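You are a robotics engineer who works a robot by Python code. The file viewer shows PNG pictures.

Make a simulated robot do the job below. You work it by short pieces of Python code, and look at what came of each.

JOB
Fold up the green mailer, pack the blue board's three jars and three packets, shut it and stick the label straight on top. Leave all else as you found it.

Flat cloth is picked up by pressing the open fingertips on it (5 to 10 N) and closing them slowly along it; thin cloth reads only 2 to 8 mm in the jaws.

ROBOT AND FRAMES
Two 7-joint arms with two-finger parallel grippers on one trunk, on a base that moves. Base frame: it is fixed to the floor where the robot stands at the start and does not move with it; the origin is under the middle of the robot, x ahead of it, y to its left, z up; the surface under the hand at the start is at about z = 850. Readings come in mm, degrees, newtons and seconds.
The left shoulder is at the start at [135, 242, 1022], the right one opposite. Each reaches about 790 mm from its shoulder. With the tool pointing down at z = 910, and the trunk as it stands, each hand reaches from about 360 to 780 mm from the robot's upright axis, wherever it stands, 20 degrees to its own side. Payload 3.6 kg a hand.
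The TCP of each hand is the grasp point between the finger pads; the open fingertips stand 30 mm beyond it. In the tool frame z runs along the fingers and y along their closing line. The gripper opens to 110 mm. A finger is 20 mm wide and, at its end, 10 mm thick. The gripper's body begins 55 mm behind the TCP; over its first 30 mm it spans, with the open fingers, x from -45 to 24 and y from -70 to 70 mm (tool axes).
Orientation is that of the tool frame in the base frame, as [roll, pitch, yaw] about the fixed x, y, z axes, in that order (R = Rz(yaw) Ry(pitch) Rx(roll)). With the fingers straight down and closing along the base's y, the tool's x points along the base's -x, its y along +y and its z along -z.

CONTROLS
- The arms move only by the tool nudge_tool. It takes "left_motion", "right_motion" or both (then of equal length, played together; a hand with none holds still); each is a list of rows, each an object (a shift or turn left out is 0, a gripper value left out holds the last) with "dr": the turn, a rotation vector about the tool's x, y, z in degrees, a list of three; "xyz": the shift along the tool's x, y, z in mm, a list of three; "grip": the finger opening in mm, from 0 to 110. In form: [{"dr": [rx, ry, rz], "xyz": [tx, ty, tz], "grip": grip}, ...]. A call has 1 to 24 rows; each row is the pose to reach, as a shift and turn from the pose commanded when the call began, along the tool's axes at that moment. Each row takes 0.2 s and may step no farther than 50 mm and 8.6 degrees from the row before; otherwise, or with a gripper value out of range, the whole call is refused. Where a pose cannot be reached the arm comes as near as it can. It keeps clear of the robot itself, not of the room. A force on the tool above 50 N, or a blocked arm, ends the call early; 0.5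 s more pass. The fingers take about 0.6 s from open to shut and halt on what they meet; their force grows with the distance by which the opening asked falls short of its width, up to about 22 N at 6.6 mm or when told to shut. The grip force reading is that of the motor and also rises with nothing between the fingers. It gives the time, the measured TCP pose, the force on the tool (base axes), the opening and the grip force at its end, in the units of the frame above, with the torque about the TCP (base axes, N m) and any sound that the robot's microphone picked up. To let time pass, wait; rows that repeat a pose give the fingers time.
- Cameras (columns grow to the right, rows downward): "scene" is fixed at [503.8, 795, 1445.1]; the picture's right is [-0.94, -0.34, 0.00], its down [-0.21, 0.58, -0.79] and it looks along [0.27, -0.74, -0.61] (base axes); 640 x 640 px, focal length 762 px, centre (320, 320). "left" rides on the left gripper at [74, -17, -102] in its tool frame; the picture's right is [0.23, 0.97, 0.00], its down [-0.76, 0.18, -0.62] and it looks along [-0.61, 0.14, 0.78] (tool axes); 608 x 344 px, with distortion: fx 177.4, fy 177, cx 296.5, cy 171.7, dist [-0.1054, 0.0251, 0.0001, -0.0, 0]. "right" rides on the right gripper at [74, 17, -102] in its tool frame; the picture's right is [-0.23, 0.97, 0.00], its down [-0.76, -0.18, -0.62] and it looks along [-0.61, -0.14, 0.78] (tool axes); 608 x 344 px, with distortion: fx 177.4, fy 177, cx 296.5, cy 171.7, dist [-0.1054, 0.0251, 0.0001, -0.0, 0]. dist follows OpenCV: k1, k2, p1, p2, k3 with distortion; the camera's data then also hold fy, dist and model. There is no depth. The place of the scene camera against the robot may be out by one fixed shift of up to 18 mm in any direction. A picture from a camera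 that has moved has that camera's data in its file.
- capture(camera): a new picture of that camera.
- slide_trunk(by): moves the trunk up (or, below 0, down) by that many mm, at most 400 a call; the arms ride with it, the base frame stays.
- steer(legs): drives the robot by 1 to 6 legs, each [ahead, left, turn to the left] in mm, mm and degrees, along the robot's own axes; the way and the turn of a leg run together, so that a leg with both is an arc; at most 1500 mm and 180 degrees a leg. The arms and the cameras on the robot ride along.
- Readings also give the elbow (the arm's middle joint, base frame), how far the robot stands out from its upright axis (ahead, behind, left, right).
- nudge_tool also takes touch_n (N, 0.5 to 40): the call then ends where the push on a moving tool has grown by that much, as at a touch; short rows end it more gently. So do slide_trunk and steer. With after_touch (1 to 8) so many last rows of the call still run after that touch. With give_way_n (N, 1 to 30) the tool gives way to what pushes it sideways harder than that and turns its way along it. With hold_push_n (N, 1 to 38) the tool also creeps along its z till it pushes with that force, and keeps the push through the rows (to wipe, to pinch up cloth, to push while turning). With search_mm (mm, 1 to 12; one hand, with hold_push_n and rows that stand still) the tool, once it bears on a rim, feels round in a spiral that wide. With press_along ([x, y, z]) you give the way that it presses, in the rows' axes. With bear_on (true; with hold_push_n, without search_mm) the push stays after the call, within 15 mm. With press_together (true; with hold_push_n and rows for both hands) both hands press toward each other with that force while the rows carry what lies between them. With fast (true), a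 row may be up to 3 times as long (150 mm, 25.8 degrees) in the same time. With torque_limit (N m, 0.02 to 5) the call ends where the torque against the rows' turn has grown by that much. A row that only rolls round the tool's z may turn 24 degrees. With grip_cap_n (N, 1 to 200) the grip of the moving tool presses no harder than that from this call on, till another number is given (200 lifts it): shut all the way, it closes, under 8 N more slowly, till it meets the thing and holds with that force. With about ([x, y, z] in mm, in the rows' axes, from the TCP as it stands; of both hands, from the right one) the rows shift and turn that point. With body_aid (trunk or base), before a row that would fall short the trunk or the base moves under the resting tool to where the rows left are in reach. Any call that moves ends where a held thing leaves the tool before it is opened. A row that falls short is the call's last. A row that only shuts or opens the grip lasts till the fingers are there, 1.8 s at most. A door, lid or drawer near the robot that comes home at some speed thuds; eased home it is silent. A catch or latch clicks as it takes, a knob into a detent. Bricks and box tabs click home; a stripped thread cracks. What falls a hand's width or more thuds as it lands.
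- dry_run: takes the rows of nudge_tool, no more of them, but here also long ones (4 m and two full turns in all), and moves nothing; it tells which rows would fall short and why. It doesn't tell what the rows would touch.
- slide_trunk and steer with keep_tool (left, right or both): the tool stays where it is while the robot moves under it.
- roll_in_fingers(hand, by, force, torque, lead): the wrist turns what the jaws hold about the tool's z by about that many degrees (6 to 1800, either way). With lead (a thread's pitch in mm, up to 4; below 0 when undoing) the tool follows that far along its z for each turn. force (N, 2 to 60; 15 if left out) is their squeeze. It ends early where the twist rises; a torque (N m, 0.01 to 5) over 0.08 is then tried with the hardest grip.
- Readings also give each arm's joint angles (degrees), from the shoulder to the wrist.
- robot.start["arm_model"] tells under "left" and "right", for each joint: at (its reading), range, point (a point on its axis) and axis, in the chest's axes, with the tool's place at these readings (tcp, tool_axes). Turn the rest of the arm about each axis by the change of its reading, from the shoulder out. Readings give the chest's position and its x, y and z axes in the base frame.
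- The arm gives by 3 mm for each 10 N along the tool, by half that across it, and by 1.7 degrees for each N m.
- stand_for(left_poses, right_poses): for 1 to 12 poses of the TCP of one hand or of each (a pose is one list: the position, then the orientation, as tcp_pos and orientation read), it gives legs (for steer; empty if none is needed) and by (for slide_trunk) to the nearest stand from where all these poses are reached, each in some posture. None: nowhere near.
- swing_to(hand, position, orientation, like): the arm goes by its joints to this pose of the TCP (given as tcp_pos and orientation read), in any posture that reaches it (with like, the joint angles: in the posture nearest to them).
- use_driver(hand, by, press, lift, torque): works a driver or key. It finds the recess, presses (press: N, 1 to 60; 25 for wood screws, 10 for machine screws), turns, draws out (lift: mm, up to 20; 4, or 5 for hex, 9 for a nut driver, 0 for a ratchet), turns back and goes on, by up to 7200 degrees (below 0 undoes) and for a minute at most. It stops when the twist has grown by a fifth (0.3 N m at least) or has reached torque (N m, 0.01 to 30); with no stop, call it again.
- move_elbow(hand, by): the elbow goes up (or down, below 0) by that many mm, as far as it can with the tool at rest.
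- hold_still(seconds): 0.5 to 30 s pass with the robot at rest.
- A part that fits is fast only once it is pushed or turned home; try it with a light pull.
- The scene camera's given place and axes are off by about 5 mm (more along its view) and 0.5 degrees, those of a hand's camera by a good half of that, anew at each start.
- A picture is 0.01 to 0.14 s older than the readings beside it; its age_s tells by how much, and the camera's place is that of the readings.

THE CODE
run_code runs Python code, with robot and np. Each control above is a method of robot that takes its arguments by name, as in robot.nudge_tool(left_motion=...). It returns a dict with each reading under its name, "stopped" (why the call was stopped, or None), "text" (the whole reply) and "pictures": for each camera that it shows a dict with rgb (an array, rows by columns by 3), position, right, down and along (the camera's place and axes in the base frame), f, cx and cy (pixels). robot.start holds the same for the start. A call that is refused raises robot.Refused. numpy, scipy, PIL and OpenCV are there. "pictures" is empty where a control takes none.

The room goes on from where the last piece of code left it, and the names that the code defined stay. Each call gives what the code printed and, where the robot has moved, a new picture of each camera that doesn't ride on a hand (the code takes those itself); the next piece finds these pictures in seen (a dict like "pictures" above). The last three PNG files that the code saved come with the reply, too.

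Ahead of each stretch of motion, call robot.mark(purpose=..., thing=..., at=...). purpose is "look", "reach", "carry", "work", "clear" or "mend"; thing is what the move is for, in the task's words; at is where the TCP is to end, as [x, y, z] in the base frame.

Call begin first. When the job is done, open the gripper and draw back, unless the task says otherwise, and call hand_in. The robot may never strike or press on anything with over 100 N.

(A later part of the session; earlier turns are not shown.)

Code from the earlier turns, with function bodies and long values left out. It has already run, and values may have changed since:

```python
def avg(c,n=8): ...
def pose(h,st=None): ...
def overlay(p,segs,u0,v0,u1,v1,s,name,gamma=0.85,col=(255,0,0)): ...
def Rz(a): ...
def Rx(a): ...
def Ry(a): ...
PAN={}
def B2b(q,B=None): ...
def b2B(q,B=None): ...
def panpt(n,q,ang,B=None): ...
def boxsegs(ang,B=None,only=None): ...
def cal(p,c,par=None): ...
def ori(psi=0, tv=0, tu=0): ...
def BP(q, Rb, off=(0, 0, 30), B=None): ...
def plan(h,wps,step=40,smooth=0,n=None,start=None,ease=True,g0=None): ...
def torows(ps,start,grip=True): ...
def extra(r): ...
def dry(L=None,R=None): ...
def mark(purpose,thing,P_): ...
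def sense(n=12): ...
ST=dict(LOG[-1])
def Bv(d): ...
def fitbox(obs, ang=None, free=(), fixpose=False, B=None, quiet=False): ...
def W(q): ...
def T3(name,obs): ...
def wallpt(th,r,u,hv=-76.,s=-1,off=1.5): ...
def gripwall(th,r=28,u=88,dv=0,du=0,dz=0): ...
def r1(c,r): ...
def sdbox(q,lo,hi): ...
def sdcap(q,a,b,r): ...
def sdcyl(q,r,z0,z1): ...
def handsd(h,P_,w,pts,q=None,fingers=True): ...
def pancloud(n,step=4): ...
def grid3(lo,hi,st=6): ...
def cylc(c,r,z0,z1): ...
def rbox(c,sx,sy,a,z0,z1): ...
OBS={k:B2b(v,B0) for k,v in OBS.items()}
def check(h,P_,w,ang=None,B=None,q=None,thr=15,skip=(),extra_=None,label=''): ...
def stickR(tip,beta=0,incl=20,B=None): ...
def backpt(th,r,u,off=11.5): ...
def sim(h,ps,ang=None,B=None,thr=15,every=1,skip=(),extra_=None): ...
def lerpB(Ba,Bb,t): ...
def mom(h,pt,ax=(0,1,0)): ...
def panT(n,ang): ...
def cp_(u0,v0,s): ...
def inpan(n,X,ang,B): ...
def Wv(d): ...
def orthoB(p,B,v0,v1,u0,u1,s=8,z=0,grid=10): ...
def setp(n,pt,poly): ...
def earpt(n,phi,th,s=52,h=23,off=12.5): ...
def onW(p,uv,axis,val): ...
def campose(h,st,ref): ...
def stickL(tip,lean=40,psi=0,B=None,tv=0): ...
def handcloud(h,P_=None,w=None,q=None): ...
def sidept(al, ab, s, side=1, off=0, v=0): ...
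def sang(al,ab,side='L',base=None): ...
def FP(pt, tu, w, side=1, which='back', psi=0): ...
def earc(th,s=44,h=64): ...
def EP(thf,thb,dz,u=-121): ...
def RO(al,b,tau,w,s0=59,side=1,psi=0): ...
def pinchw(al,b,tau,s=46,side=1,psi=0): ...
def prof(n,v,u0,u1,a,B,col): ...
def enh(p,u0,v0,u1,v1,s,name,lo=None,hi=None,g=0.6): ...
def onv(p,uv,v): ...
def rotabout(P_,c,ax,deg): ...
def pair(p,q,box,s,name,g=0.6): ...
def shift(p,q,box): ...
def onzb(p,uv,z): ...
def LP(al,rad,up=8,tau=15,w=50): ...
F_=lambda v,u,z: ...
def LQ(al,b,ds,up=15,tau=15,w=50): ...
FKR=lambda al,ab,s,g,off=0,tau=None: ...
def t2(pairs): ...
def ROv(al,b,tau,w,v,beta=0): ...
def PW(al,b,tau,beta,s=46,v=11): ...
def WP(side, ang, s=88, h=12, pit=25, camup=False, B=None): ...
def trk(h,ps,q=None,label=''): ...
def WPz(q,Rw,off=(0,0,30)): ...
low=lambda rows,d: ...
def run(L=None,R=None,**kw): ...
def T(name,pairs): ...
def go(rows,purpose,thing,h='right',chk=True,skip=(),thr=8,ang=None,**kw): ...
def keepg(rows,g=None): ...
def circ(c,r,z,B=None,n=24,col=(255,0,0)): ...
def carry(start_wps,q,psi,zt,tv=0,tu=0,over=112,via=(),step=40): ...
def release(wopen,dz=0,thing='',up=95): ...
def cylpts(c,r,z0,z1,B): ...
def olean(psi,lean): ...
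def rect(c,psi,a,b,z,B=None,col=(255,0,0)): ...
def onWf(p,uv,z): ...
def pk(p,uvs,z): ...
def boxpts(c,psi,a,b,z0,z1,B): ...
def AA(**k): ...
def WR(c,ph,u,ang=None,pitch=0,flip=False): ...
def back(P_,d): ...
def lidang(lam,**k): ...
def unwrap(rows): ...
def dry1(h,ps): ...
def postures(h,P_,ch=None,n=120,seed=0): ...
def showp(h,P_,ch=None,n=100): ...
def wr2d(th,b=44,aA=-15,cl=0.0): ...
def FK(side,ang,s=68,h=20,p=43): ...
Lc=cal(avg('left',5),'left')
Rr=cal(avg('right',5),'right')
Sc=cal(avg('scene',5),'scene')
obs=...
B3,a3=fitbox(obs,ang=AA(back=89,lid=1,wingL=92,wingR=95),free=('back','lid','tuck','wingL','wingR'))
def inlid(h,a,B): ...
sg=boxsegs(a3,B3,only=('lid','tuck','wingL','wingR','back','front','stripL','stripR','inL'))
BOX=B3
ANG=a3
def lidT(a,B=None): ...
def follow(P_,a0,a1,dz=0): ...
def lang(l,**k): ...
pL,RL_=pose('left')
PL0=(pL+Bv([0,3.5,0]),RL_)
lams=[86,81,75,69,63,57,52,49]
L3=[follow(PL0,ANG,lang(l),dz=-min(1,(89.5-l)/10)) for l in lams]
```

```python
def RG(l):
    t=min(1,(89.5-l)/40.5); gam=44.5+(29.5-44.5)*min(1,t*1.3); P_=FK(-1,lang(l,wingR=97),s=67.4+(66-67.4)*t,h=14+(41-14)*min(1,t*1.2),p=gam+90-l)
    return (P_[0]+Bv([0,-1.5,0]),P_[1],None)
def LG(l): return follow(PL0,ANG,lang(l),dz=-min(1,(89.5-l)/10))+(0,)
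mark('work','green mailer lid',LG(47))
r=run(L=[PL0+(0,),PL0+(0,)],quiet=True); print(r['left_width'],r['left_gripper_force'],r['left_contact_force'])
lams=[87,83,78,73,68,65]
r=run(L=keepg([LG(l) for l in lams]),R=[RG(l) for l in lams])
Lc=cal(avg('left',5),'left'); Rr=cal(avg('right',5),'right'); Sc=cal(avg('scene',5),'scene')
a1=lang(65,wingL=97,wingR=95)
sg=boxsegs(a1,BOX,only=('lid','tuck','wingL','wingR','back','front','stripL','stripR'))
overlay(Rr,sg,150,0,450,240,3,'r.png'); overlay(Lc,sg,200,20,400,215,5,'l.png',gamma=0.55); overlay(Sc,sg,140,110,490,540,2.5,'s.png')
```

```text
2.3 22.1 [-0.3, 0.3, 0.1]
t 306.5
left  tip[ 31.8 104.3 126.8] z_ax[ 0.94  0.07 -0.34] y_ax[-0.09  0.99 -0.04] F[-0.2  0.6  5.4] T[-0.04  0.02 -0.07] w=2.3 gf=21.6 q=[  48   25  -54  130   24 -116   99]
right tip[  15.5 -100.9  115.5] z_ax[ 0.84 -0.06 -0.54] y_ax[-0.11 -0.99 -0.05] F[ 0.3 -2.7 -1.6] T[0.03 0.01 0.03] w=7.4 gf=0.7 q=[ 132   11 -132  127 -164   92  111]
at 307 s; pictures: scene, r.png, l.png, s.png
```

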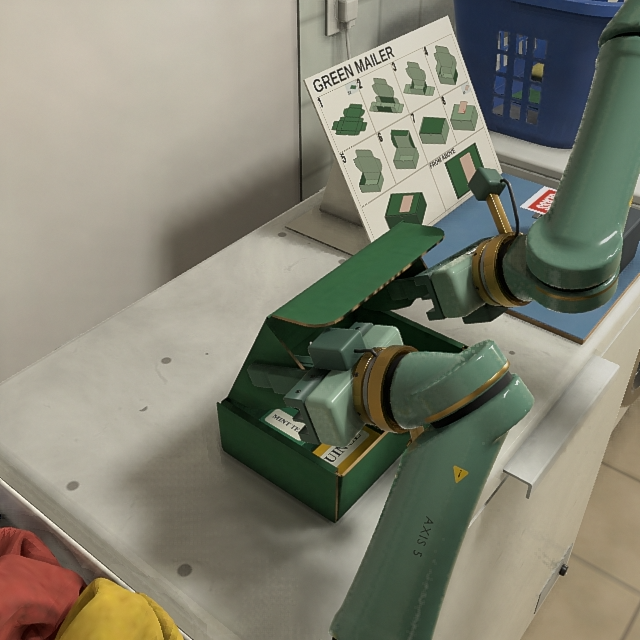

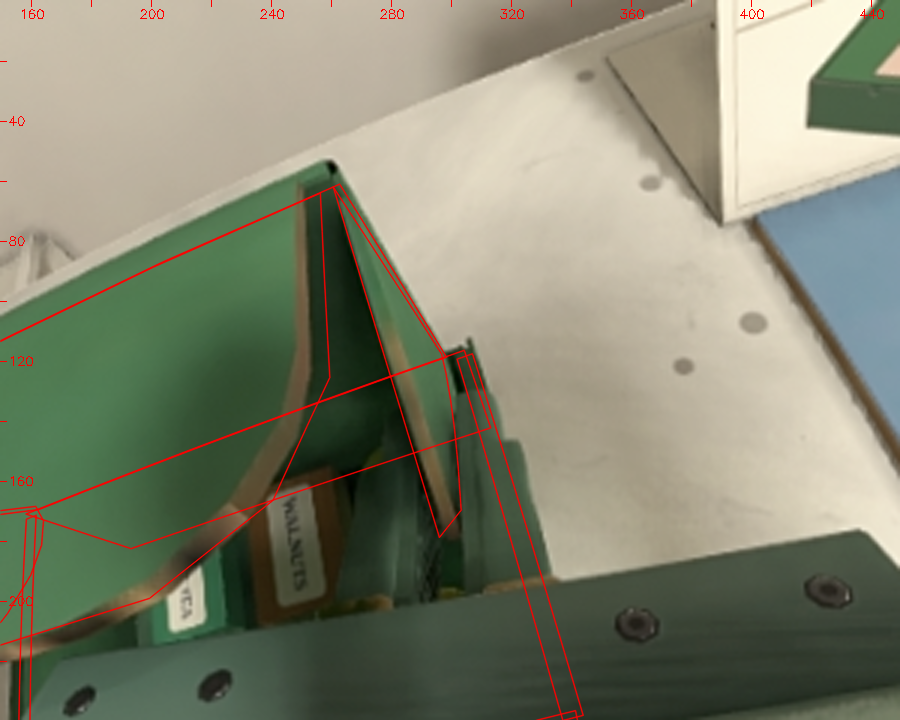

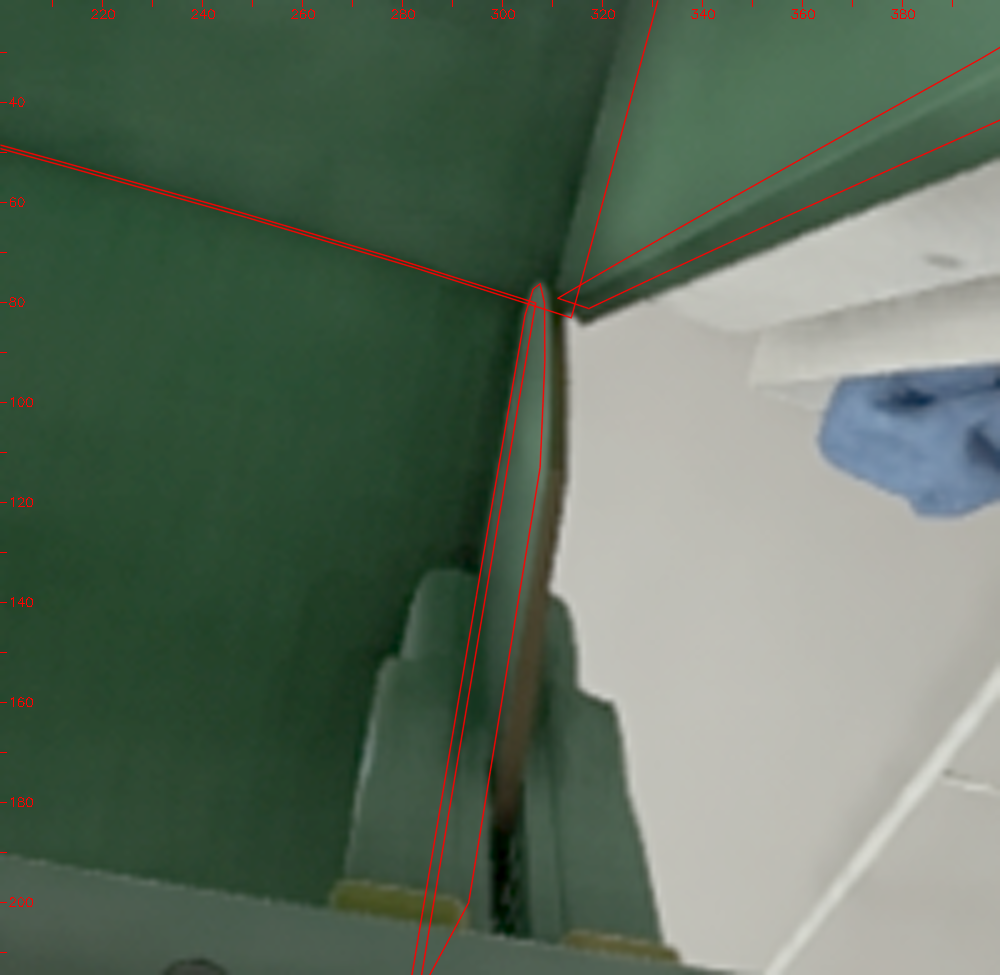

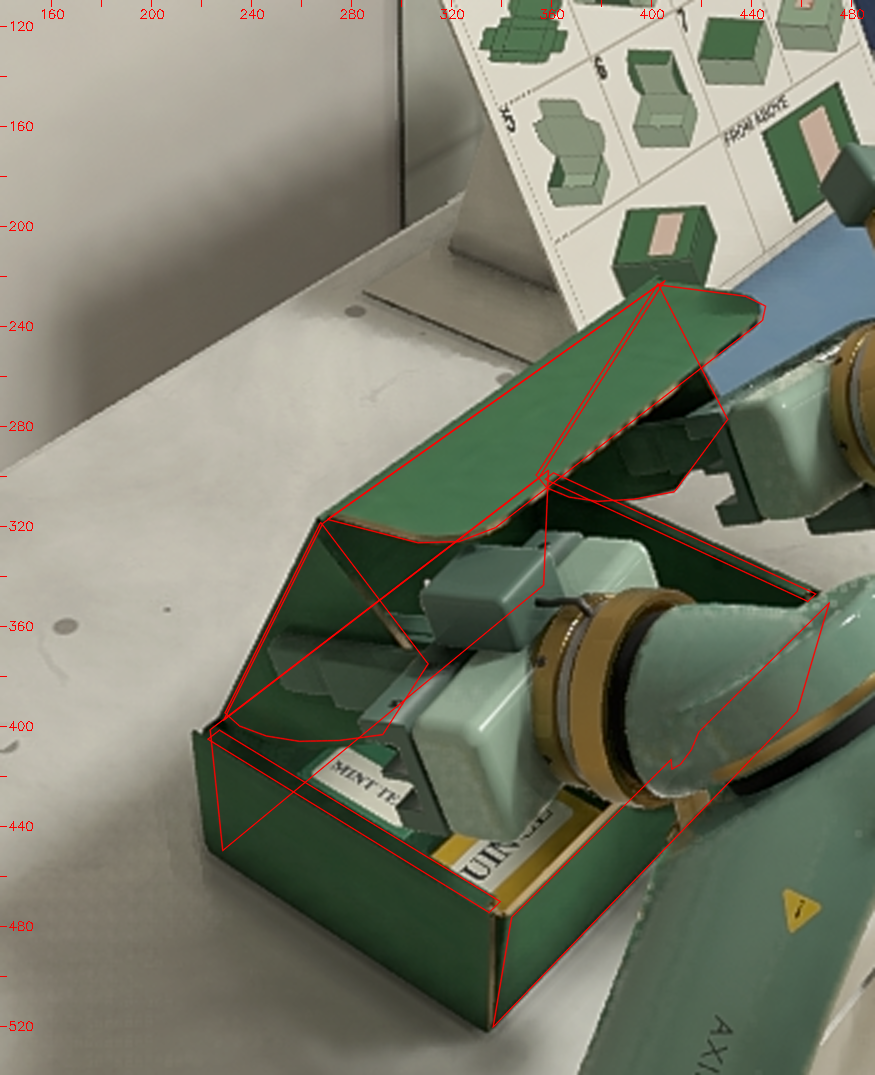

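```python
lams=[62,58,54,50,47]
p,R=pose('left'); off=p-LG(65)[0]; print(off)
Lr=keepg([(LG(l)[0]+off,LG(l)[1]) for l in lams]); Rw_=[RG(l) for l in lams]
dry(L=Lr,R=Rw_)
r=run(L=Lr,R=Rw_)
Lc=cal(avg('left',5),'left'); Rr=cal(avg('right',5),'right'); Sc=cal(avg('scene',5),'scene')
a1=lang(47,wingL=95,wingR=95)
sg=boxsegs(a1,BOX,only=('lid','tuck','wingL','wingR','back','front','stripL','stripR'))
overlay(Rr,sg,150,0,450,240,3,'r.png'); enh(Lc,200,20,400,215,5,'l.png',g=0.55); overlay(Sc,sg,190,200,490,540,3,'s.png',gamma=0.7)
```

```text
[-0.19  2.73  0.27]
DRY: every row is in reach
t 308.7
left  tip[ 17.4 104.1 110.5] z_ax[ 1.    0.09 -0.04] y_ax[-0.09  0.99 -0.07] F[0.8 1.3 0.5] T[-0.09  0.02 -0.05] w=2.3 gf=22.6 q=[  46   31  -70  127   -9 -104  112]
right tip[  -0.3 -101.2   88.3] z_ax[ 0.87 -0.05 -0.5 ] y_ax[-0.1  -0.99 -0.08] F[-1.3 -1.1  1.9] T[-0.02  0.05  0.02] w=7.4 gf=0.9 q=[ 141   -8 -146  130 -164   83  141]
at 309 s; pictures: scene, r.png, l.png, s.png
```

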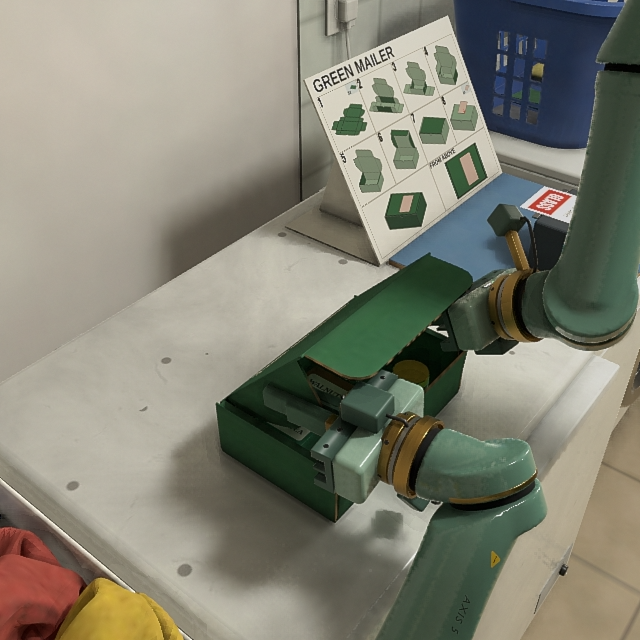

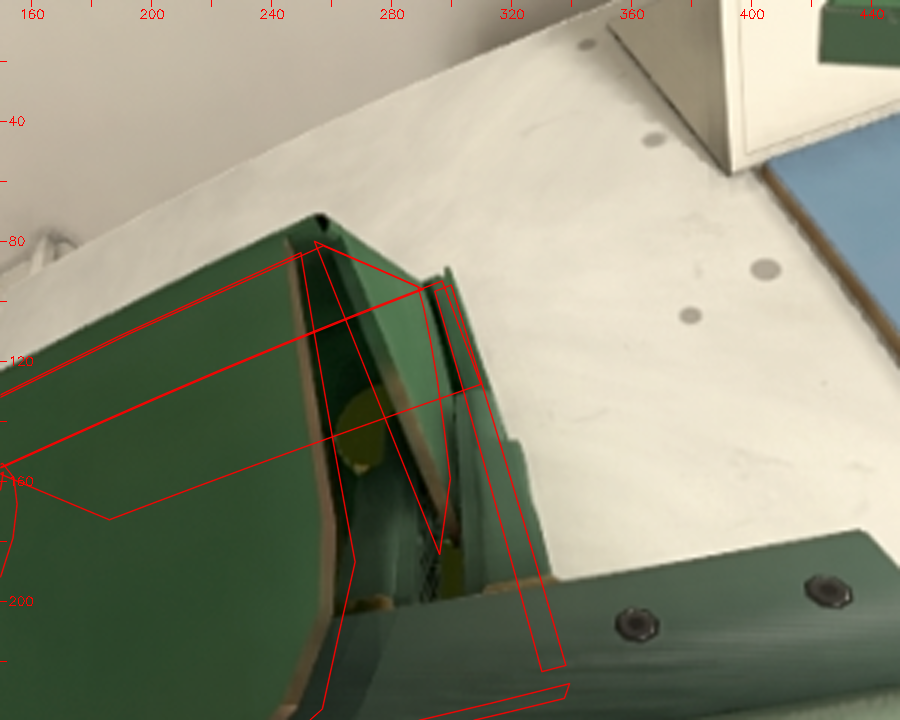

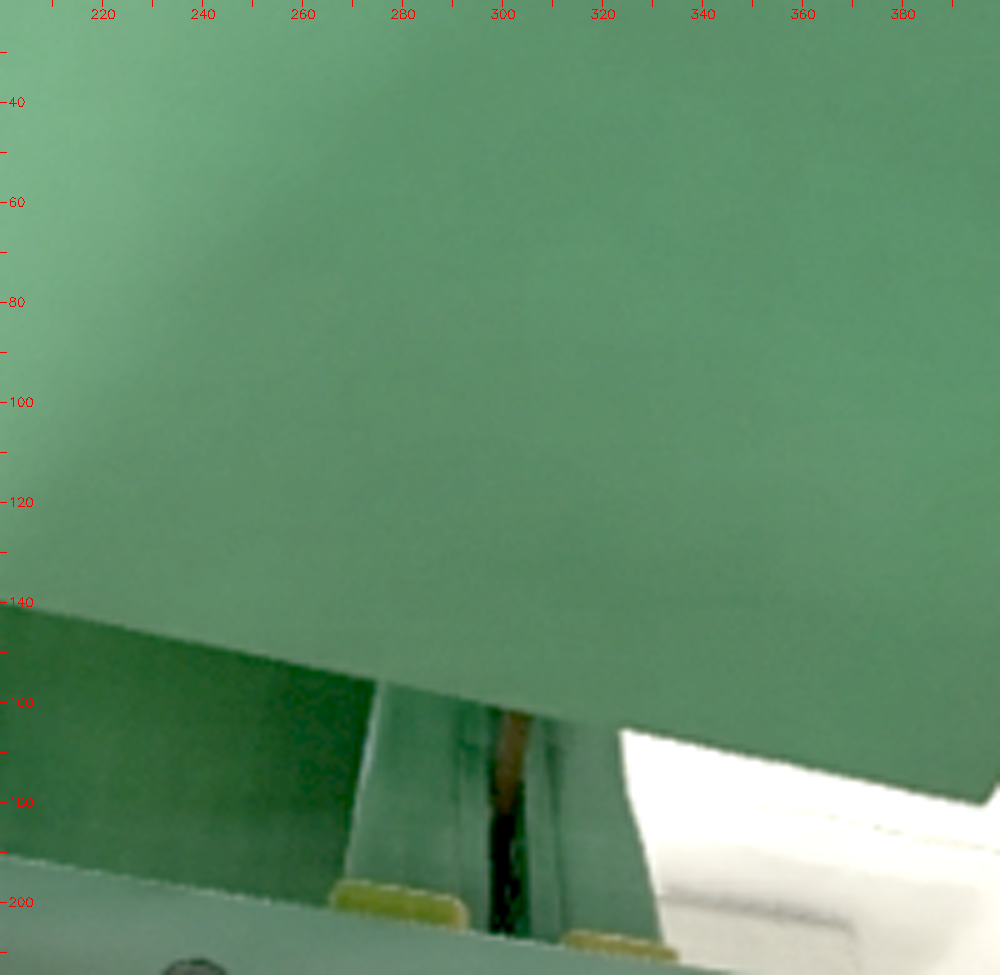

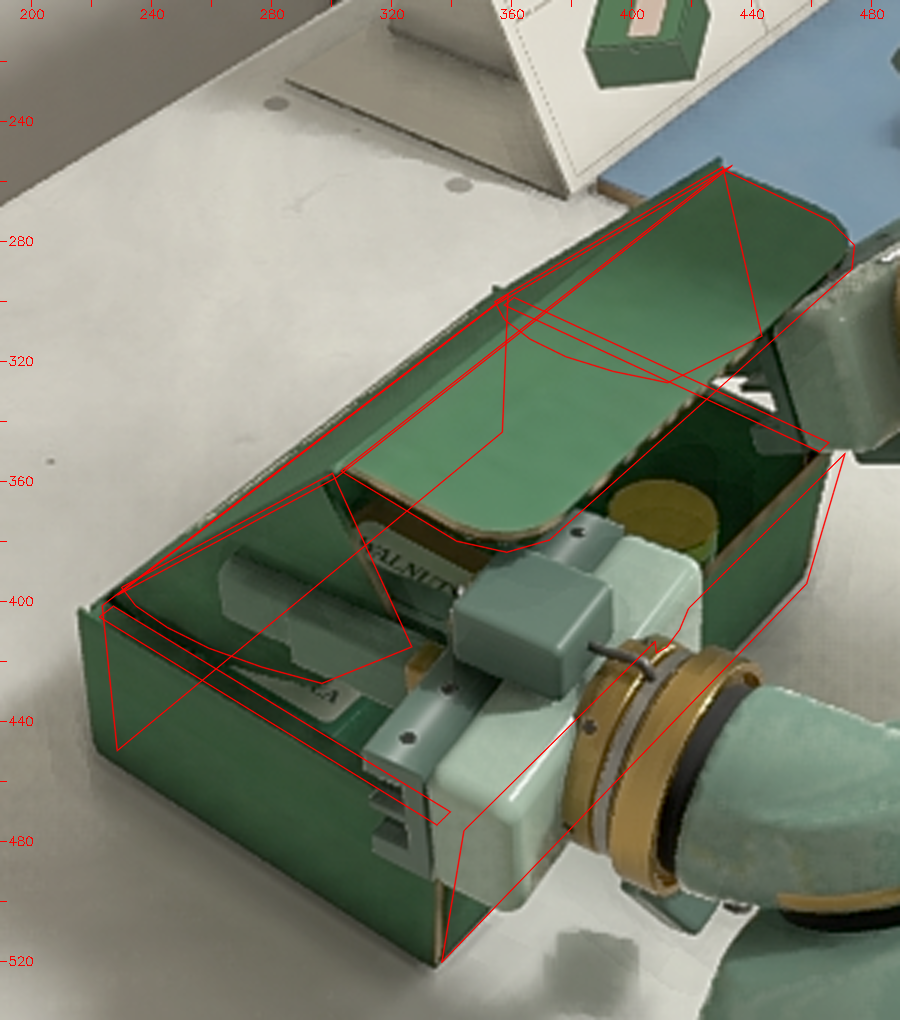

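```python
cs3=cp_(190,200,3); cr3=cp_(150,0,3)
obs=[(Sc,'base',(-75.7,116.7,-2),cs3(437,967)),(Sc,'base',(75.7,116.7,-2),cs3(96,751)),(Sc,'outR',(75.7,-184.7,-2.3),cs3(494,286)),(Sc,'outL',(75.7,184.7,-2.3),cs3(78,609)),
(Sc,'lid',(286,105.3,-1),cs3(335,470)),(Sc,'lid',(286,-105.3,-2),cs3(720,159)),(Sc,'tuck',(347,84,-1),cs3(503,540)),
(Rr,'lid',(286,-105.3,-1.15),cr3(322,220)),(Rr,'outR',(75.7,-184.7,-2.3),cr3(447,267)),(Rr,'wingR',(258.8,-163.6,-1.15),cr3(456,533)),(Lc,'front',(-142.2,113,-2.3),(397,180.5))]
B4,a4=fitbox(obs,ang=lang(48,wingL=95,wingR=95),free=('back','lid','tuck','wingR','front'))
print(b2B(np.array([B4['x'],B4['y'],B4['z']])))
inlid('left',a4,B4); inlid('right',a4,B4)
for q in PAN['wingR']['poly']: print(b2B(panpt('wingR',q+[0,0,-2.3],a4,B4),B4).round(1),end=' ')
enh(Rr,250,60,340,200,7,'r.png',g=0.5); enh(Sc,205,340,345,470,7,'s.png',g=0.5)
```

```text
{'x': 670.5, 'y': 233.5, 'yaw': -18.9, 'z': 852.6} {'back': 89.9, 'lid': 43.4, 'tuck': 53.7, 'wingR': 92.1, 'front': 83.6} res [-0.6  1.3 -0.4 -0.7  1.  -0.2  0.3 -1.4 -2.9  0.4 -0.3 -0.3 12.2  0.2 -0.9  0.2 -0.1 -0.5 -0.  -0.2 -3.9  3.6]
[3.95 0.01 0.  ]
left s 71.4 u 104.1 n 13.5 z [-0.71  0.08 -0.7 ] y [0.01 0.99 0.11]
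right s 67.9 u -101.2 n 42.0 z [-0.96 -0.05 -0.29] y [ 0.02 -0.99  0.13]
[  71.9 -106.2   70.4] [  66.6 -105.9   64.5] [  53.2 -105.5   61.8] [  35.4 -105.    62.3] [  13.  -104.5   66.7] [ -11.7 -104.1   74. ] [ -47.8 -104.1  112.5] [ -22.4 -106.2  170.4]
at 309 s; pictures: r.png, s.png
```

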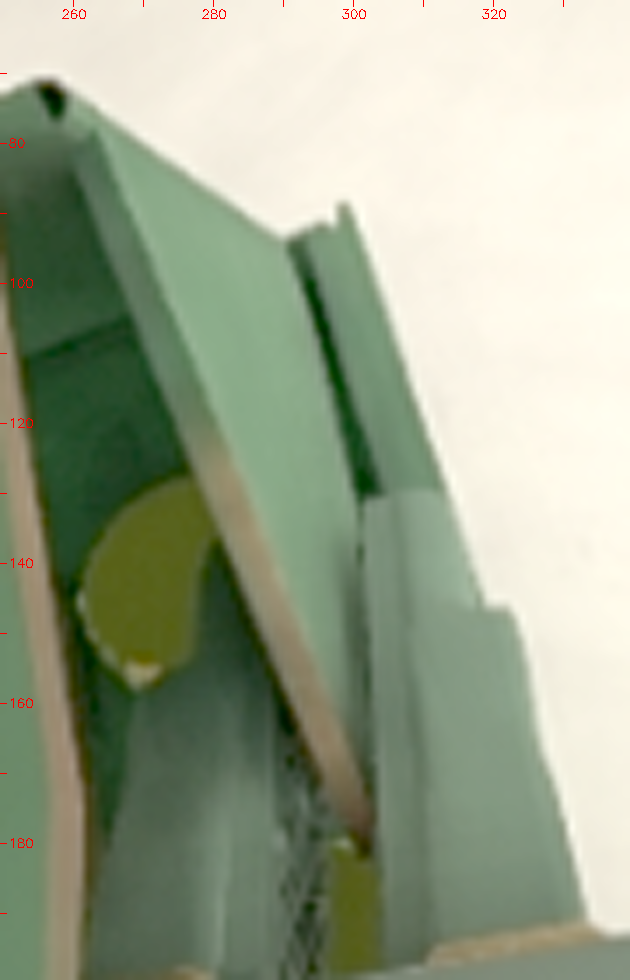

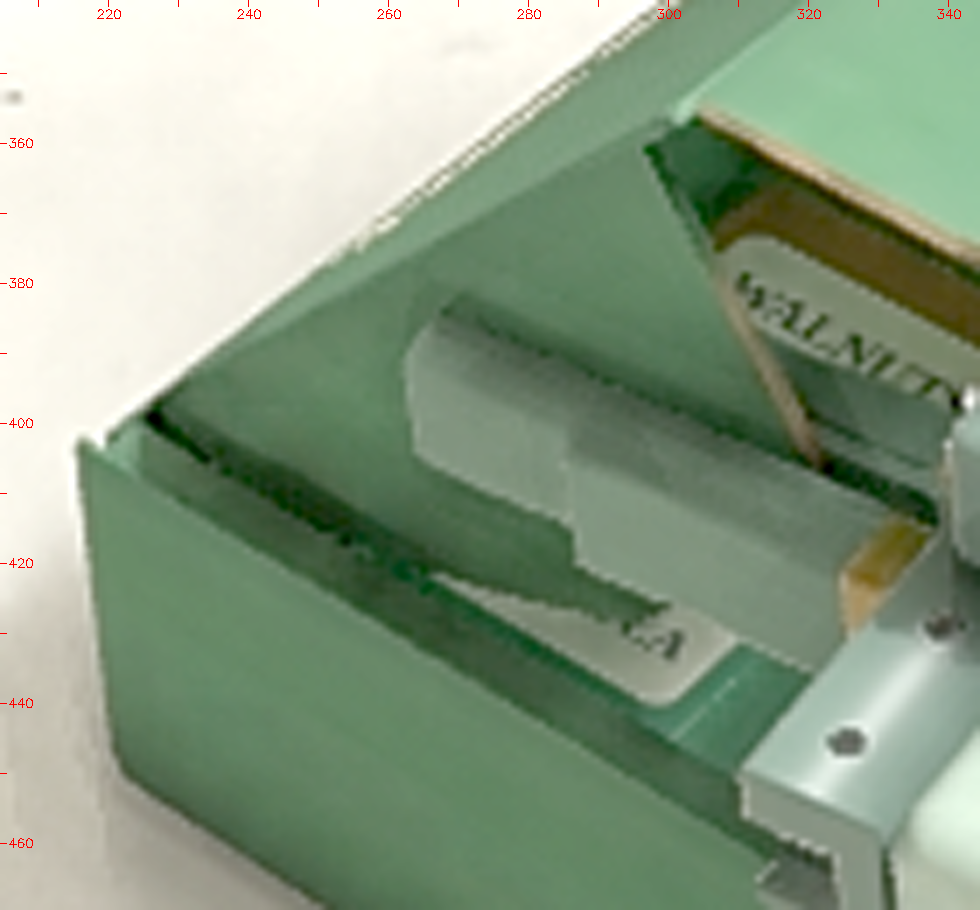

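```python
BOX=B4; ANG=a4; ANG['wingL']=94
p,R=pose('right'); Rb=Rz(-BOX['yaw'])@R; t0=b2B(p+30*R[:,2]); print(t0)
C=b2B(panpt('lid',(286,0,-2.3),ANG)); print('ridge',C,'flap tip',b2B(panpt('tuck',(347,0,-2.3),ANG)))
def pit(d): return Ry(d)@Rb
print(pit(14)[:,2])
def ST_(far,tv,w,u=-15):
    # straddle: far finger's pad-side tip edge at (v,z)
    return BP((far[0],u,far[1]),ori(-90,tv,0),off=(0,w/2,30))
print((ori(-90,0,0))[:,1])
E1=BP(t0+[-24,1,2],pit(4)); E2=BP(t0+[-52,2,5],pit(13)); E3=BP(t0+[-62,-38,16],Rx(6)@pit(24))
E4=BP((-58,-142,185),ori(-140,-22,-14)); E5=BP((-45,-95,208),ori(-105,-4,-6)); HOV=ST_((-14,186),6,54)
wps=[E1+(20,),E2+(20,),E3+(20,),E4+(30,),E5+(54,),HOV+(54,)]
rows=plan('right',wps,step=36,smooth=5)
rows=[(x[0],x[1],20 if i<8 else 54) for i,x in enumerate(rows)]
print(len(rows))
sim('right',rows,ang=ANG,thr=12,extra_={'left':handcloud('left')})
dry1('right',[x[:2] for x in rows])
```

```text
[  -4.58 -101.2    88.34]
ridge [-23.39   0.   172.93] flap tip [-84.7   -0.   165.77]
[ 0.72 -0.05 -0.69]
[1. 0. 0.]
21
r0 e=0 tuck/body:-3 wingR/fing:8 tuck/brack:12
r1 e=0 tuck/body:10 wingR/fing:10
r2 e=0 wingR/fing:8 tuck/brack:12
r3 e=0 
r4 e=0 
r5 e=0 
r6 e=0 
r7 e=0 
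r8 e=0 tuck/fing:2
r9 e=0 tuck/fing:9
r10 e=0 
r11 e=0 
r12 e=0 
r13 e=0 
r14 e=0 
r15 e=0 
r16 e=0 
r17 e=0 
r18 e=0 
r19 e=0 
r20 e=0 
every row is in reach
at 309 s; pictures: scene
```

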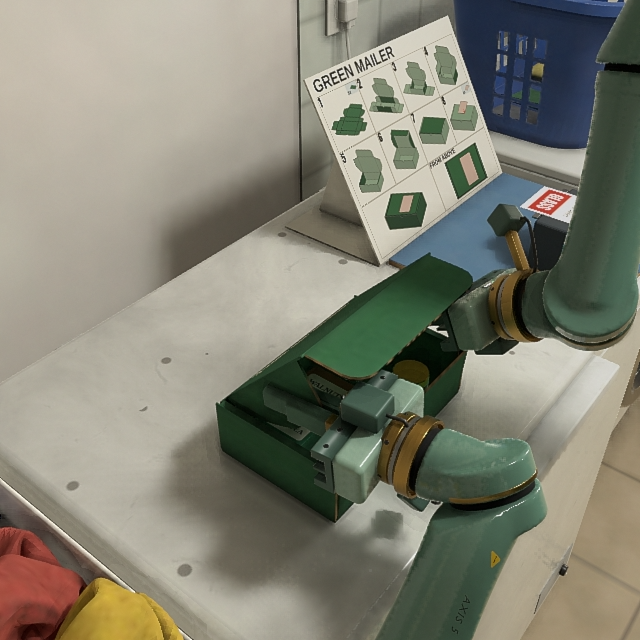

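```python
rows=[(x[0],x[1],20 if i<13 else 54) for i,x in enumerate(rows)]
mark('reach','green mailer lid edge and tuck flap',rows[-1]); r=run(R=rows)
Rr=cal(avg('right',5),'right'); Sc=cal(avg('scene',5),'scene')
sg=boxsegs(ANG,BOX,only=('lid','tuck','wingL','wingR','back','front','stripL','stripR'))
overlay(Rr,sg,150,0,450,240,3,'r.png'); overlay(Sc,sg,190,200,490,540,3,'s.png',gamma=0.7)
```

```text
t 314.1
left  tip[ 13.6 103.6 110.6] z_ax[ 1.    0.08 -0.04] y_ax[-0.08  0.99 -0.07] F[-0.4  0.3  1.9] T[-0.01  0.04 -0.1 ] w=2.3 gf=22.1 q=[  46   31  -70  127   -8 -104  112]
right tip[-41.7 -17.  189.1] z_ax[-0.1   0.   -0.99] y_ax[ 0.99  0.01 -0.1 ] F[-1.3  0.2  0.1] T[ 0.   -0.01  0.  ] w=54.1 gf=0.1 q=[ 134    5 -115   79  -76   97  -58]
at 314 s; pictures: scene, r.png, s.png
```

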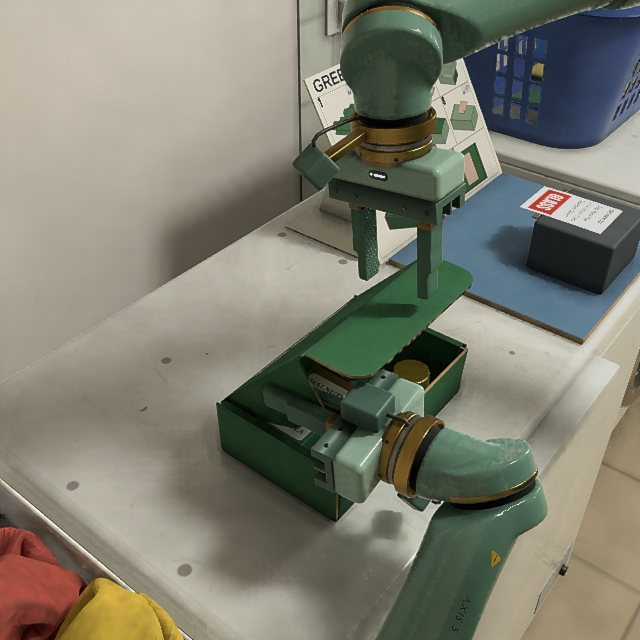

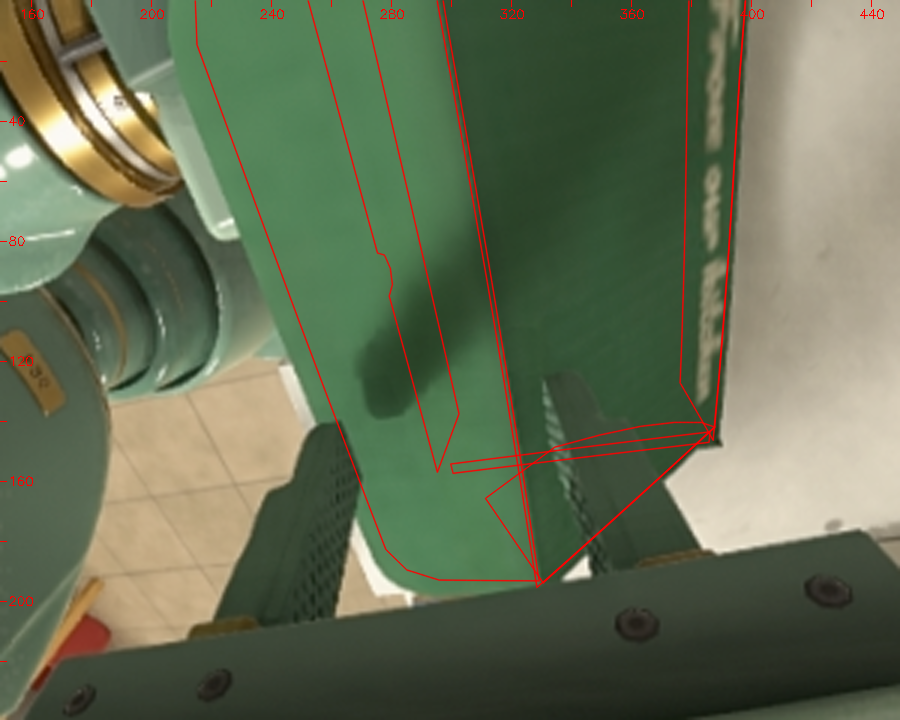

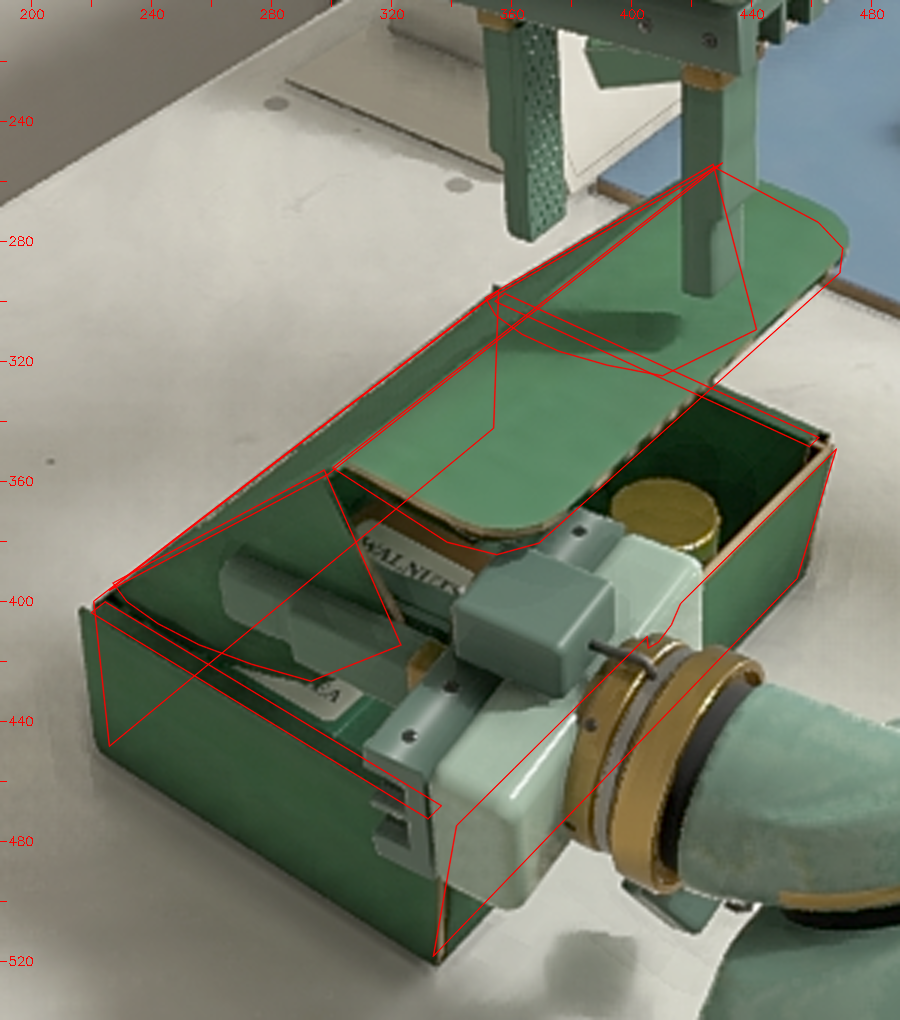

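```python
ANG['tuck']=48.5
def STR(lam,th,b=36,w=45,cl=0,u=-15,a0=None):
    a=dict(a0 or ANG); a.update(back=90,lid=90-lam,tuck=th); t=np.radians(th)
    d=-b*np.cos(t)+np.sqrt(w*w-(b*np.sin(t))**2)
    F_=b2B(panpt('lid',(286-d,u,-2.3-cl),a)); N_=b2B(panpt('tuck',(286+b,u,-2.3-cl),a)); e=F_-N_
    tv=-np.degrees(np.arctan2(e[2],e[0])); ww=np.hypot(e[0],e[2])
    return BP((F_+N_)/2,ori(-90,tv,0)),tv,ww,F_,N_
for lam,th in((47,48),(44,62),(41,75),(37,87),(33,96),(29,101),(25,102),(21,102)):
    P_,tv,ww,F_,N_=STR(lam,th); print(lam,th,round(tv,1),round(ww,1),F_.round(1),N_.round(1),b2B(panpt('tuck',(347,0,-2.3),AA(back=90,lid=90-lam,tuck=th))).round(1))
pl,Rl=pose('left'); Rlb=Rz(-BOX['yaw'])@Rl; tl=b2B(pl+30*Rl[:,2])
X1=BP(tl+[-35,-2,3],Ry(3)@Rlb); X2=BP(tl+[-74,-2,10],Rz(-8)@Ry(8)@Rlb); X3=BP(tl+[-88,45,22],Rz(-28)@Ry(16)@Rlb); X4=BP((-78,195,145),Rz(-48)@Ry(26)@Rlb)
LL=plan('left',[X1+(18,),X2+(18,),X3+(18,),X4+(18,)],step=38,smooth=5,g0=18)
sim('left',LL,ang=ANG,thr=12)
dry1('left',[x[:2] for x in LL])
```

```text
47 48 10.7 45.7 [-14.7 -15.  164.6] [-59.6 -15.  173.1] [-84.6   0.  172.7]
44 62 -0.7 45.9 [-17.6 -15.  157.9] [-63.5 -15.  157.4] [-87.2   0.  149.6]
41 75 -9.3 46.1 [-18.9 -15.  150.2] [-64.3 -15.  142.7] [-85.   -0.  128.8]
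37 87 -15.8 46.2 [-19.6 -15.  140. ] [-64.1 -15.  127.4] [-80.1   0.  108.2]
33 96 -19.6 46.3 [-19.4 -15.  130.1] [-63.1 -15.  114.6] [-74.4  -0.   92.3]
29 101 -22.7 46.4 [-20.2 -15.  121.7] [-63.  -15.  103.8] [-70.8  -0.   80. ]
25 102 -26.5 46.4 [-23.  -15.  114.7] [-64.5 -15.   94. ] [-70.2  -0.   69.6]
21 102 -30.5 46.4 [-26.  -15.  107.8] [-66.  -15.   84.3] [-69.9   0.   59.6]
l0 e=0 wingL/fing:8
l1 e=0 wingL/fing:8
l2 e=22 
l3 e=42 
l4 e=54 
l5 e=55 
l6 e=44 
l7 e=30 
l8 e=14 
l9 e=7 
left hand would fall short: row 3, 4, 5, 6, 7, 8, 9, 10 (row 3: joint 4 at its end (1 is at the shoulder); short by 8.0 mm and 2.0 degrees; another posture of the arm reaches the last pose; with body_aid the robot looks for a place from which the rows are in reach)
at 314 s; pictures: scene
```

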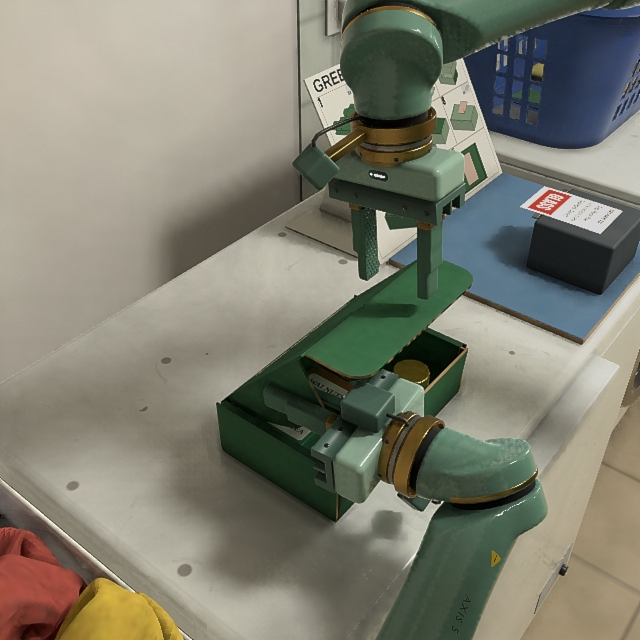

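```python
X1=BP(tl+[-34,0,0],Rz(5)@Rlb); X2=BP(tl+[-69,0,0],Rz(14)@Rlb); X3=BP((-62,140,114),Rz(21)@Rlb); X3b=BP((-15,190,150),Rz(22)@Ry(6)@Rlb); X4=BP((45,245,178),Rz(5)@Ry(20)@Rlb); X5=BP((60,262,172),Rz(-35)@Ry(34)@Rlb)
LL=plan('left',[X+(26,) for X in(X1,X2,X3,X3b,X4,X5)],step=38,smooth=4,g0=26)
print(len(LL))
P0=STR(47,48)[0]
sim('left',LL,ang=ANG,thr=14,extra_={'right':handcloud('right',P0,46)})
dry1('left',[x[:2] for x in LL])
trk('left',[pose('left'),X2,X3,X3b,X4,X5])
```

```text
15
l0 e=0 wingL/fing:11
l1 e=0 wingL/fing:9
l2 e=0 wingL/fing:2
l3 e=0 
l4 e=0 tuck/body:-8
l5 e=0 tuck/body:-6
l6 e=0 tuck/body:13
l7 e=0 
l8 e=0 
l9 e=0 
l10 e=0 
l11 e=0 
l12 e=0 
l13 e=0 
l14 e=0 
every row is in reach

  e 0 [  32   18  -67  129  -19 -124  109] wrist [-297.   50.  119.] elbow [-354.  310.    7.]
  e 0 [  27   17  -61  131  -24 -123  106] wrist [-294.   61.  122.] elbow [-379.  308.   -3.]
  e 0 [  30   17  -44  134  -10 -119   92] wrist [-243.  108.  181.] elbow [-356.  310.    6.]
  e 0 [  37   23  -16  134   34 -113   70] wrist [-189.  226.  261.] elbow [-323.  354.   39.]
  e 0 [ 44  43  -6 116  90 -96  31] wrist [-128.  365.  302.] elbow [-328.  452.  110.]
at 314 s; pictures: scene
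```

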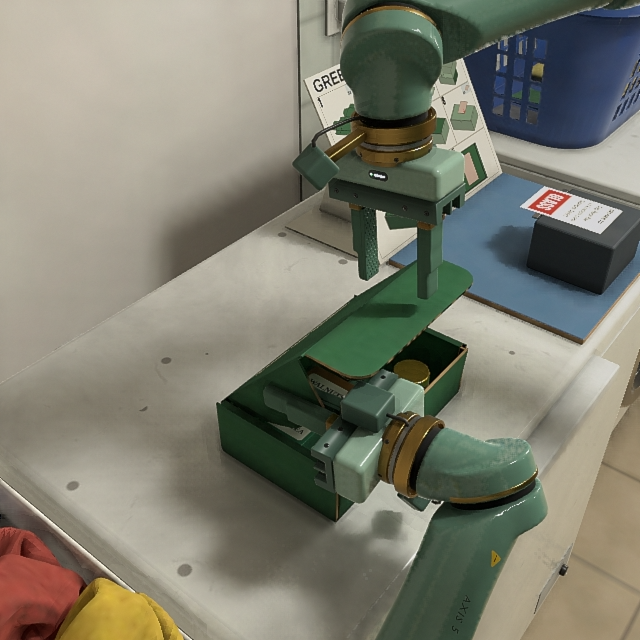

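```python
X1=BP(tl+[-34,0,0],Rz(5)@Rlb); X2=BP(tl+[-74,-1,0],Rz(14)@Rlb); X3=BP((-68,145,114),Rz(23)@Rlb); X3b=BP((-38,215,132),Rz(28)@Ry(3)@Rlb); X4=BP((40,262,172),Rz(8)@Ry(17)@Rlb); X5=BP((60,265,172),Rz(-25)@Ry(32)@Rlb)
LL=[X1+(26,),BP(tl+[-62,0,0],Rz(11)@Rlb)+(26,),X2+(26,)]+plan('left',[X+(26,) for X in(X3,X3b,X4,X5)],step=40,smooth=8,g0=26,start=X2,ease=False)
print(len(LL))
sim('left',LL,ang=ANG,thr=16,extra_={'right':handcloud('right',P0,46)})
dry1('left',[x[:2] for x in LL])
print(W(np.array(ST['left_elbow'])))
for n in('rim','cloth'): print(n,W(OBS[n]).min(0),W(OBS[n]).max(0))
```

```text
14
l0 e=0 wingL/fing:10 table/cam:15
l1 e=0 wingL/fing:9
l2 e=0 wingL/fing:13
l3 e=0 
l4 e=0 
l5 e=0 tuck/body:10
l6 e=0 
l7 e=0 
l8 e=0 
l9 e=0 
l10 e=0 
l11 e=0 
l12 e=0 
l13 e=0 
every row is in reach
[-305.6  379.4   66. ]
rim [-190.  296.    0.] [330. 312.  10.]
cloth [-120.  312.    0.] [200. 450.  64.]
at 314 s; pictures: scene
```

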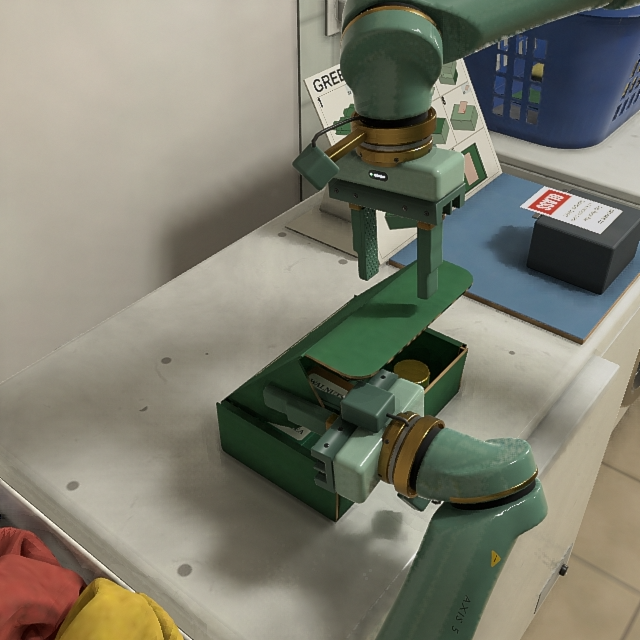

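```python
Pa=STR(46.7,48.5,cl=0.5)[0]
mark('reach','green mailer lid edge and tuck flap',Pa)
r=run(R=[(Pa[0]+[0,0,5],Pa[1],46),Pa+(46,)])
if abs(r['right_contact_force'][2])<8:
    LL=[(x[0]+[0,0,3],x[1],26) for x in LL]
    mark('clear','green mailer left wing',LL[-1])
    r=run(L=[pose('left')+(26,)]+LL)
Rr=cal(avg('right',5),'right'); Sc=cal(avg('scene',5),'scene')
sg=boxsegs(ANG,BOX,only=('lid','tuck','wingL','wingR','back','front','stripL','stripR'))
overlay(Rr,sg,150,0,450,240,3,'r.png'); overlay(Sc,sg,190,200,490,540,3,'s.png',gamma=0.7)
```

```text
t 314.9
left  tip[ 13.8 103.4 110.6] z_ax[ 1.    0.08 -0.04] y_ax[-0.08  0.99 -0.07] F[ 0.1 -0.6  0.8] T[ 0.01  0.03 -0.12] w=2.3 gf=21.5 q=[  46   31  -70  127   -8 -104  112]
right tip[-38.7 -15.6 170.2] z_ax[-0.18 -0.   -0.98] y_ax[ 0.98 -0.   -0.18] F[ 0.5  0.1 -0.4] T[ 0.04  0.04 -0.05] w=46.0 gf=0.1 q=[ 131    3 -117   75  -75   99  -61]
t 318.8
left  tip[ 60.1 265.6 175.6] z_ax[ 0.78 -0.27 -0.56] y_ax[ 0.32  0.95 -0.01] F[-0.3 -0.1  0.3] T[0.03 0.01 0.02] w=25.4 gf=0.0 q=[ 49  59 -23 122  78 -79  48]
right tip[-38.3 -15.6 170.5] z_ax[-0.18 -0.   -0.98] y_ax[ 0.98 -0.   -0.18] F[ 0.9 -0.1  0.7] T[ 0.   -0.01 -0.02] w=46.3 gf=0.3 q=[ 131    3 -117   75  -76   99  -61]
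at 319 s; pictures: scene, r.png, s.png
```

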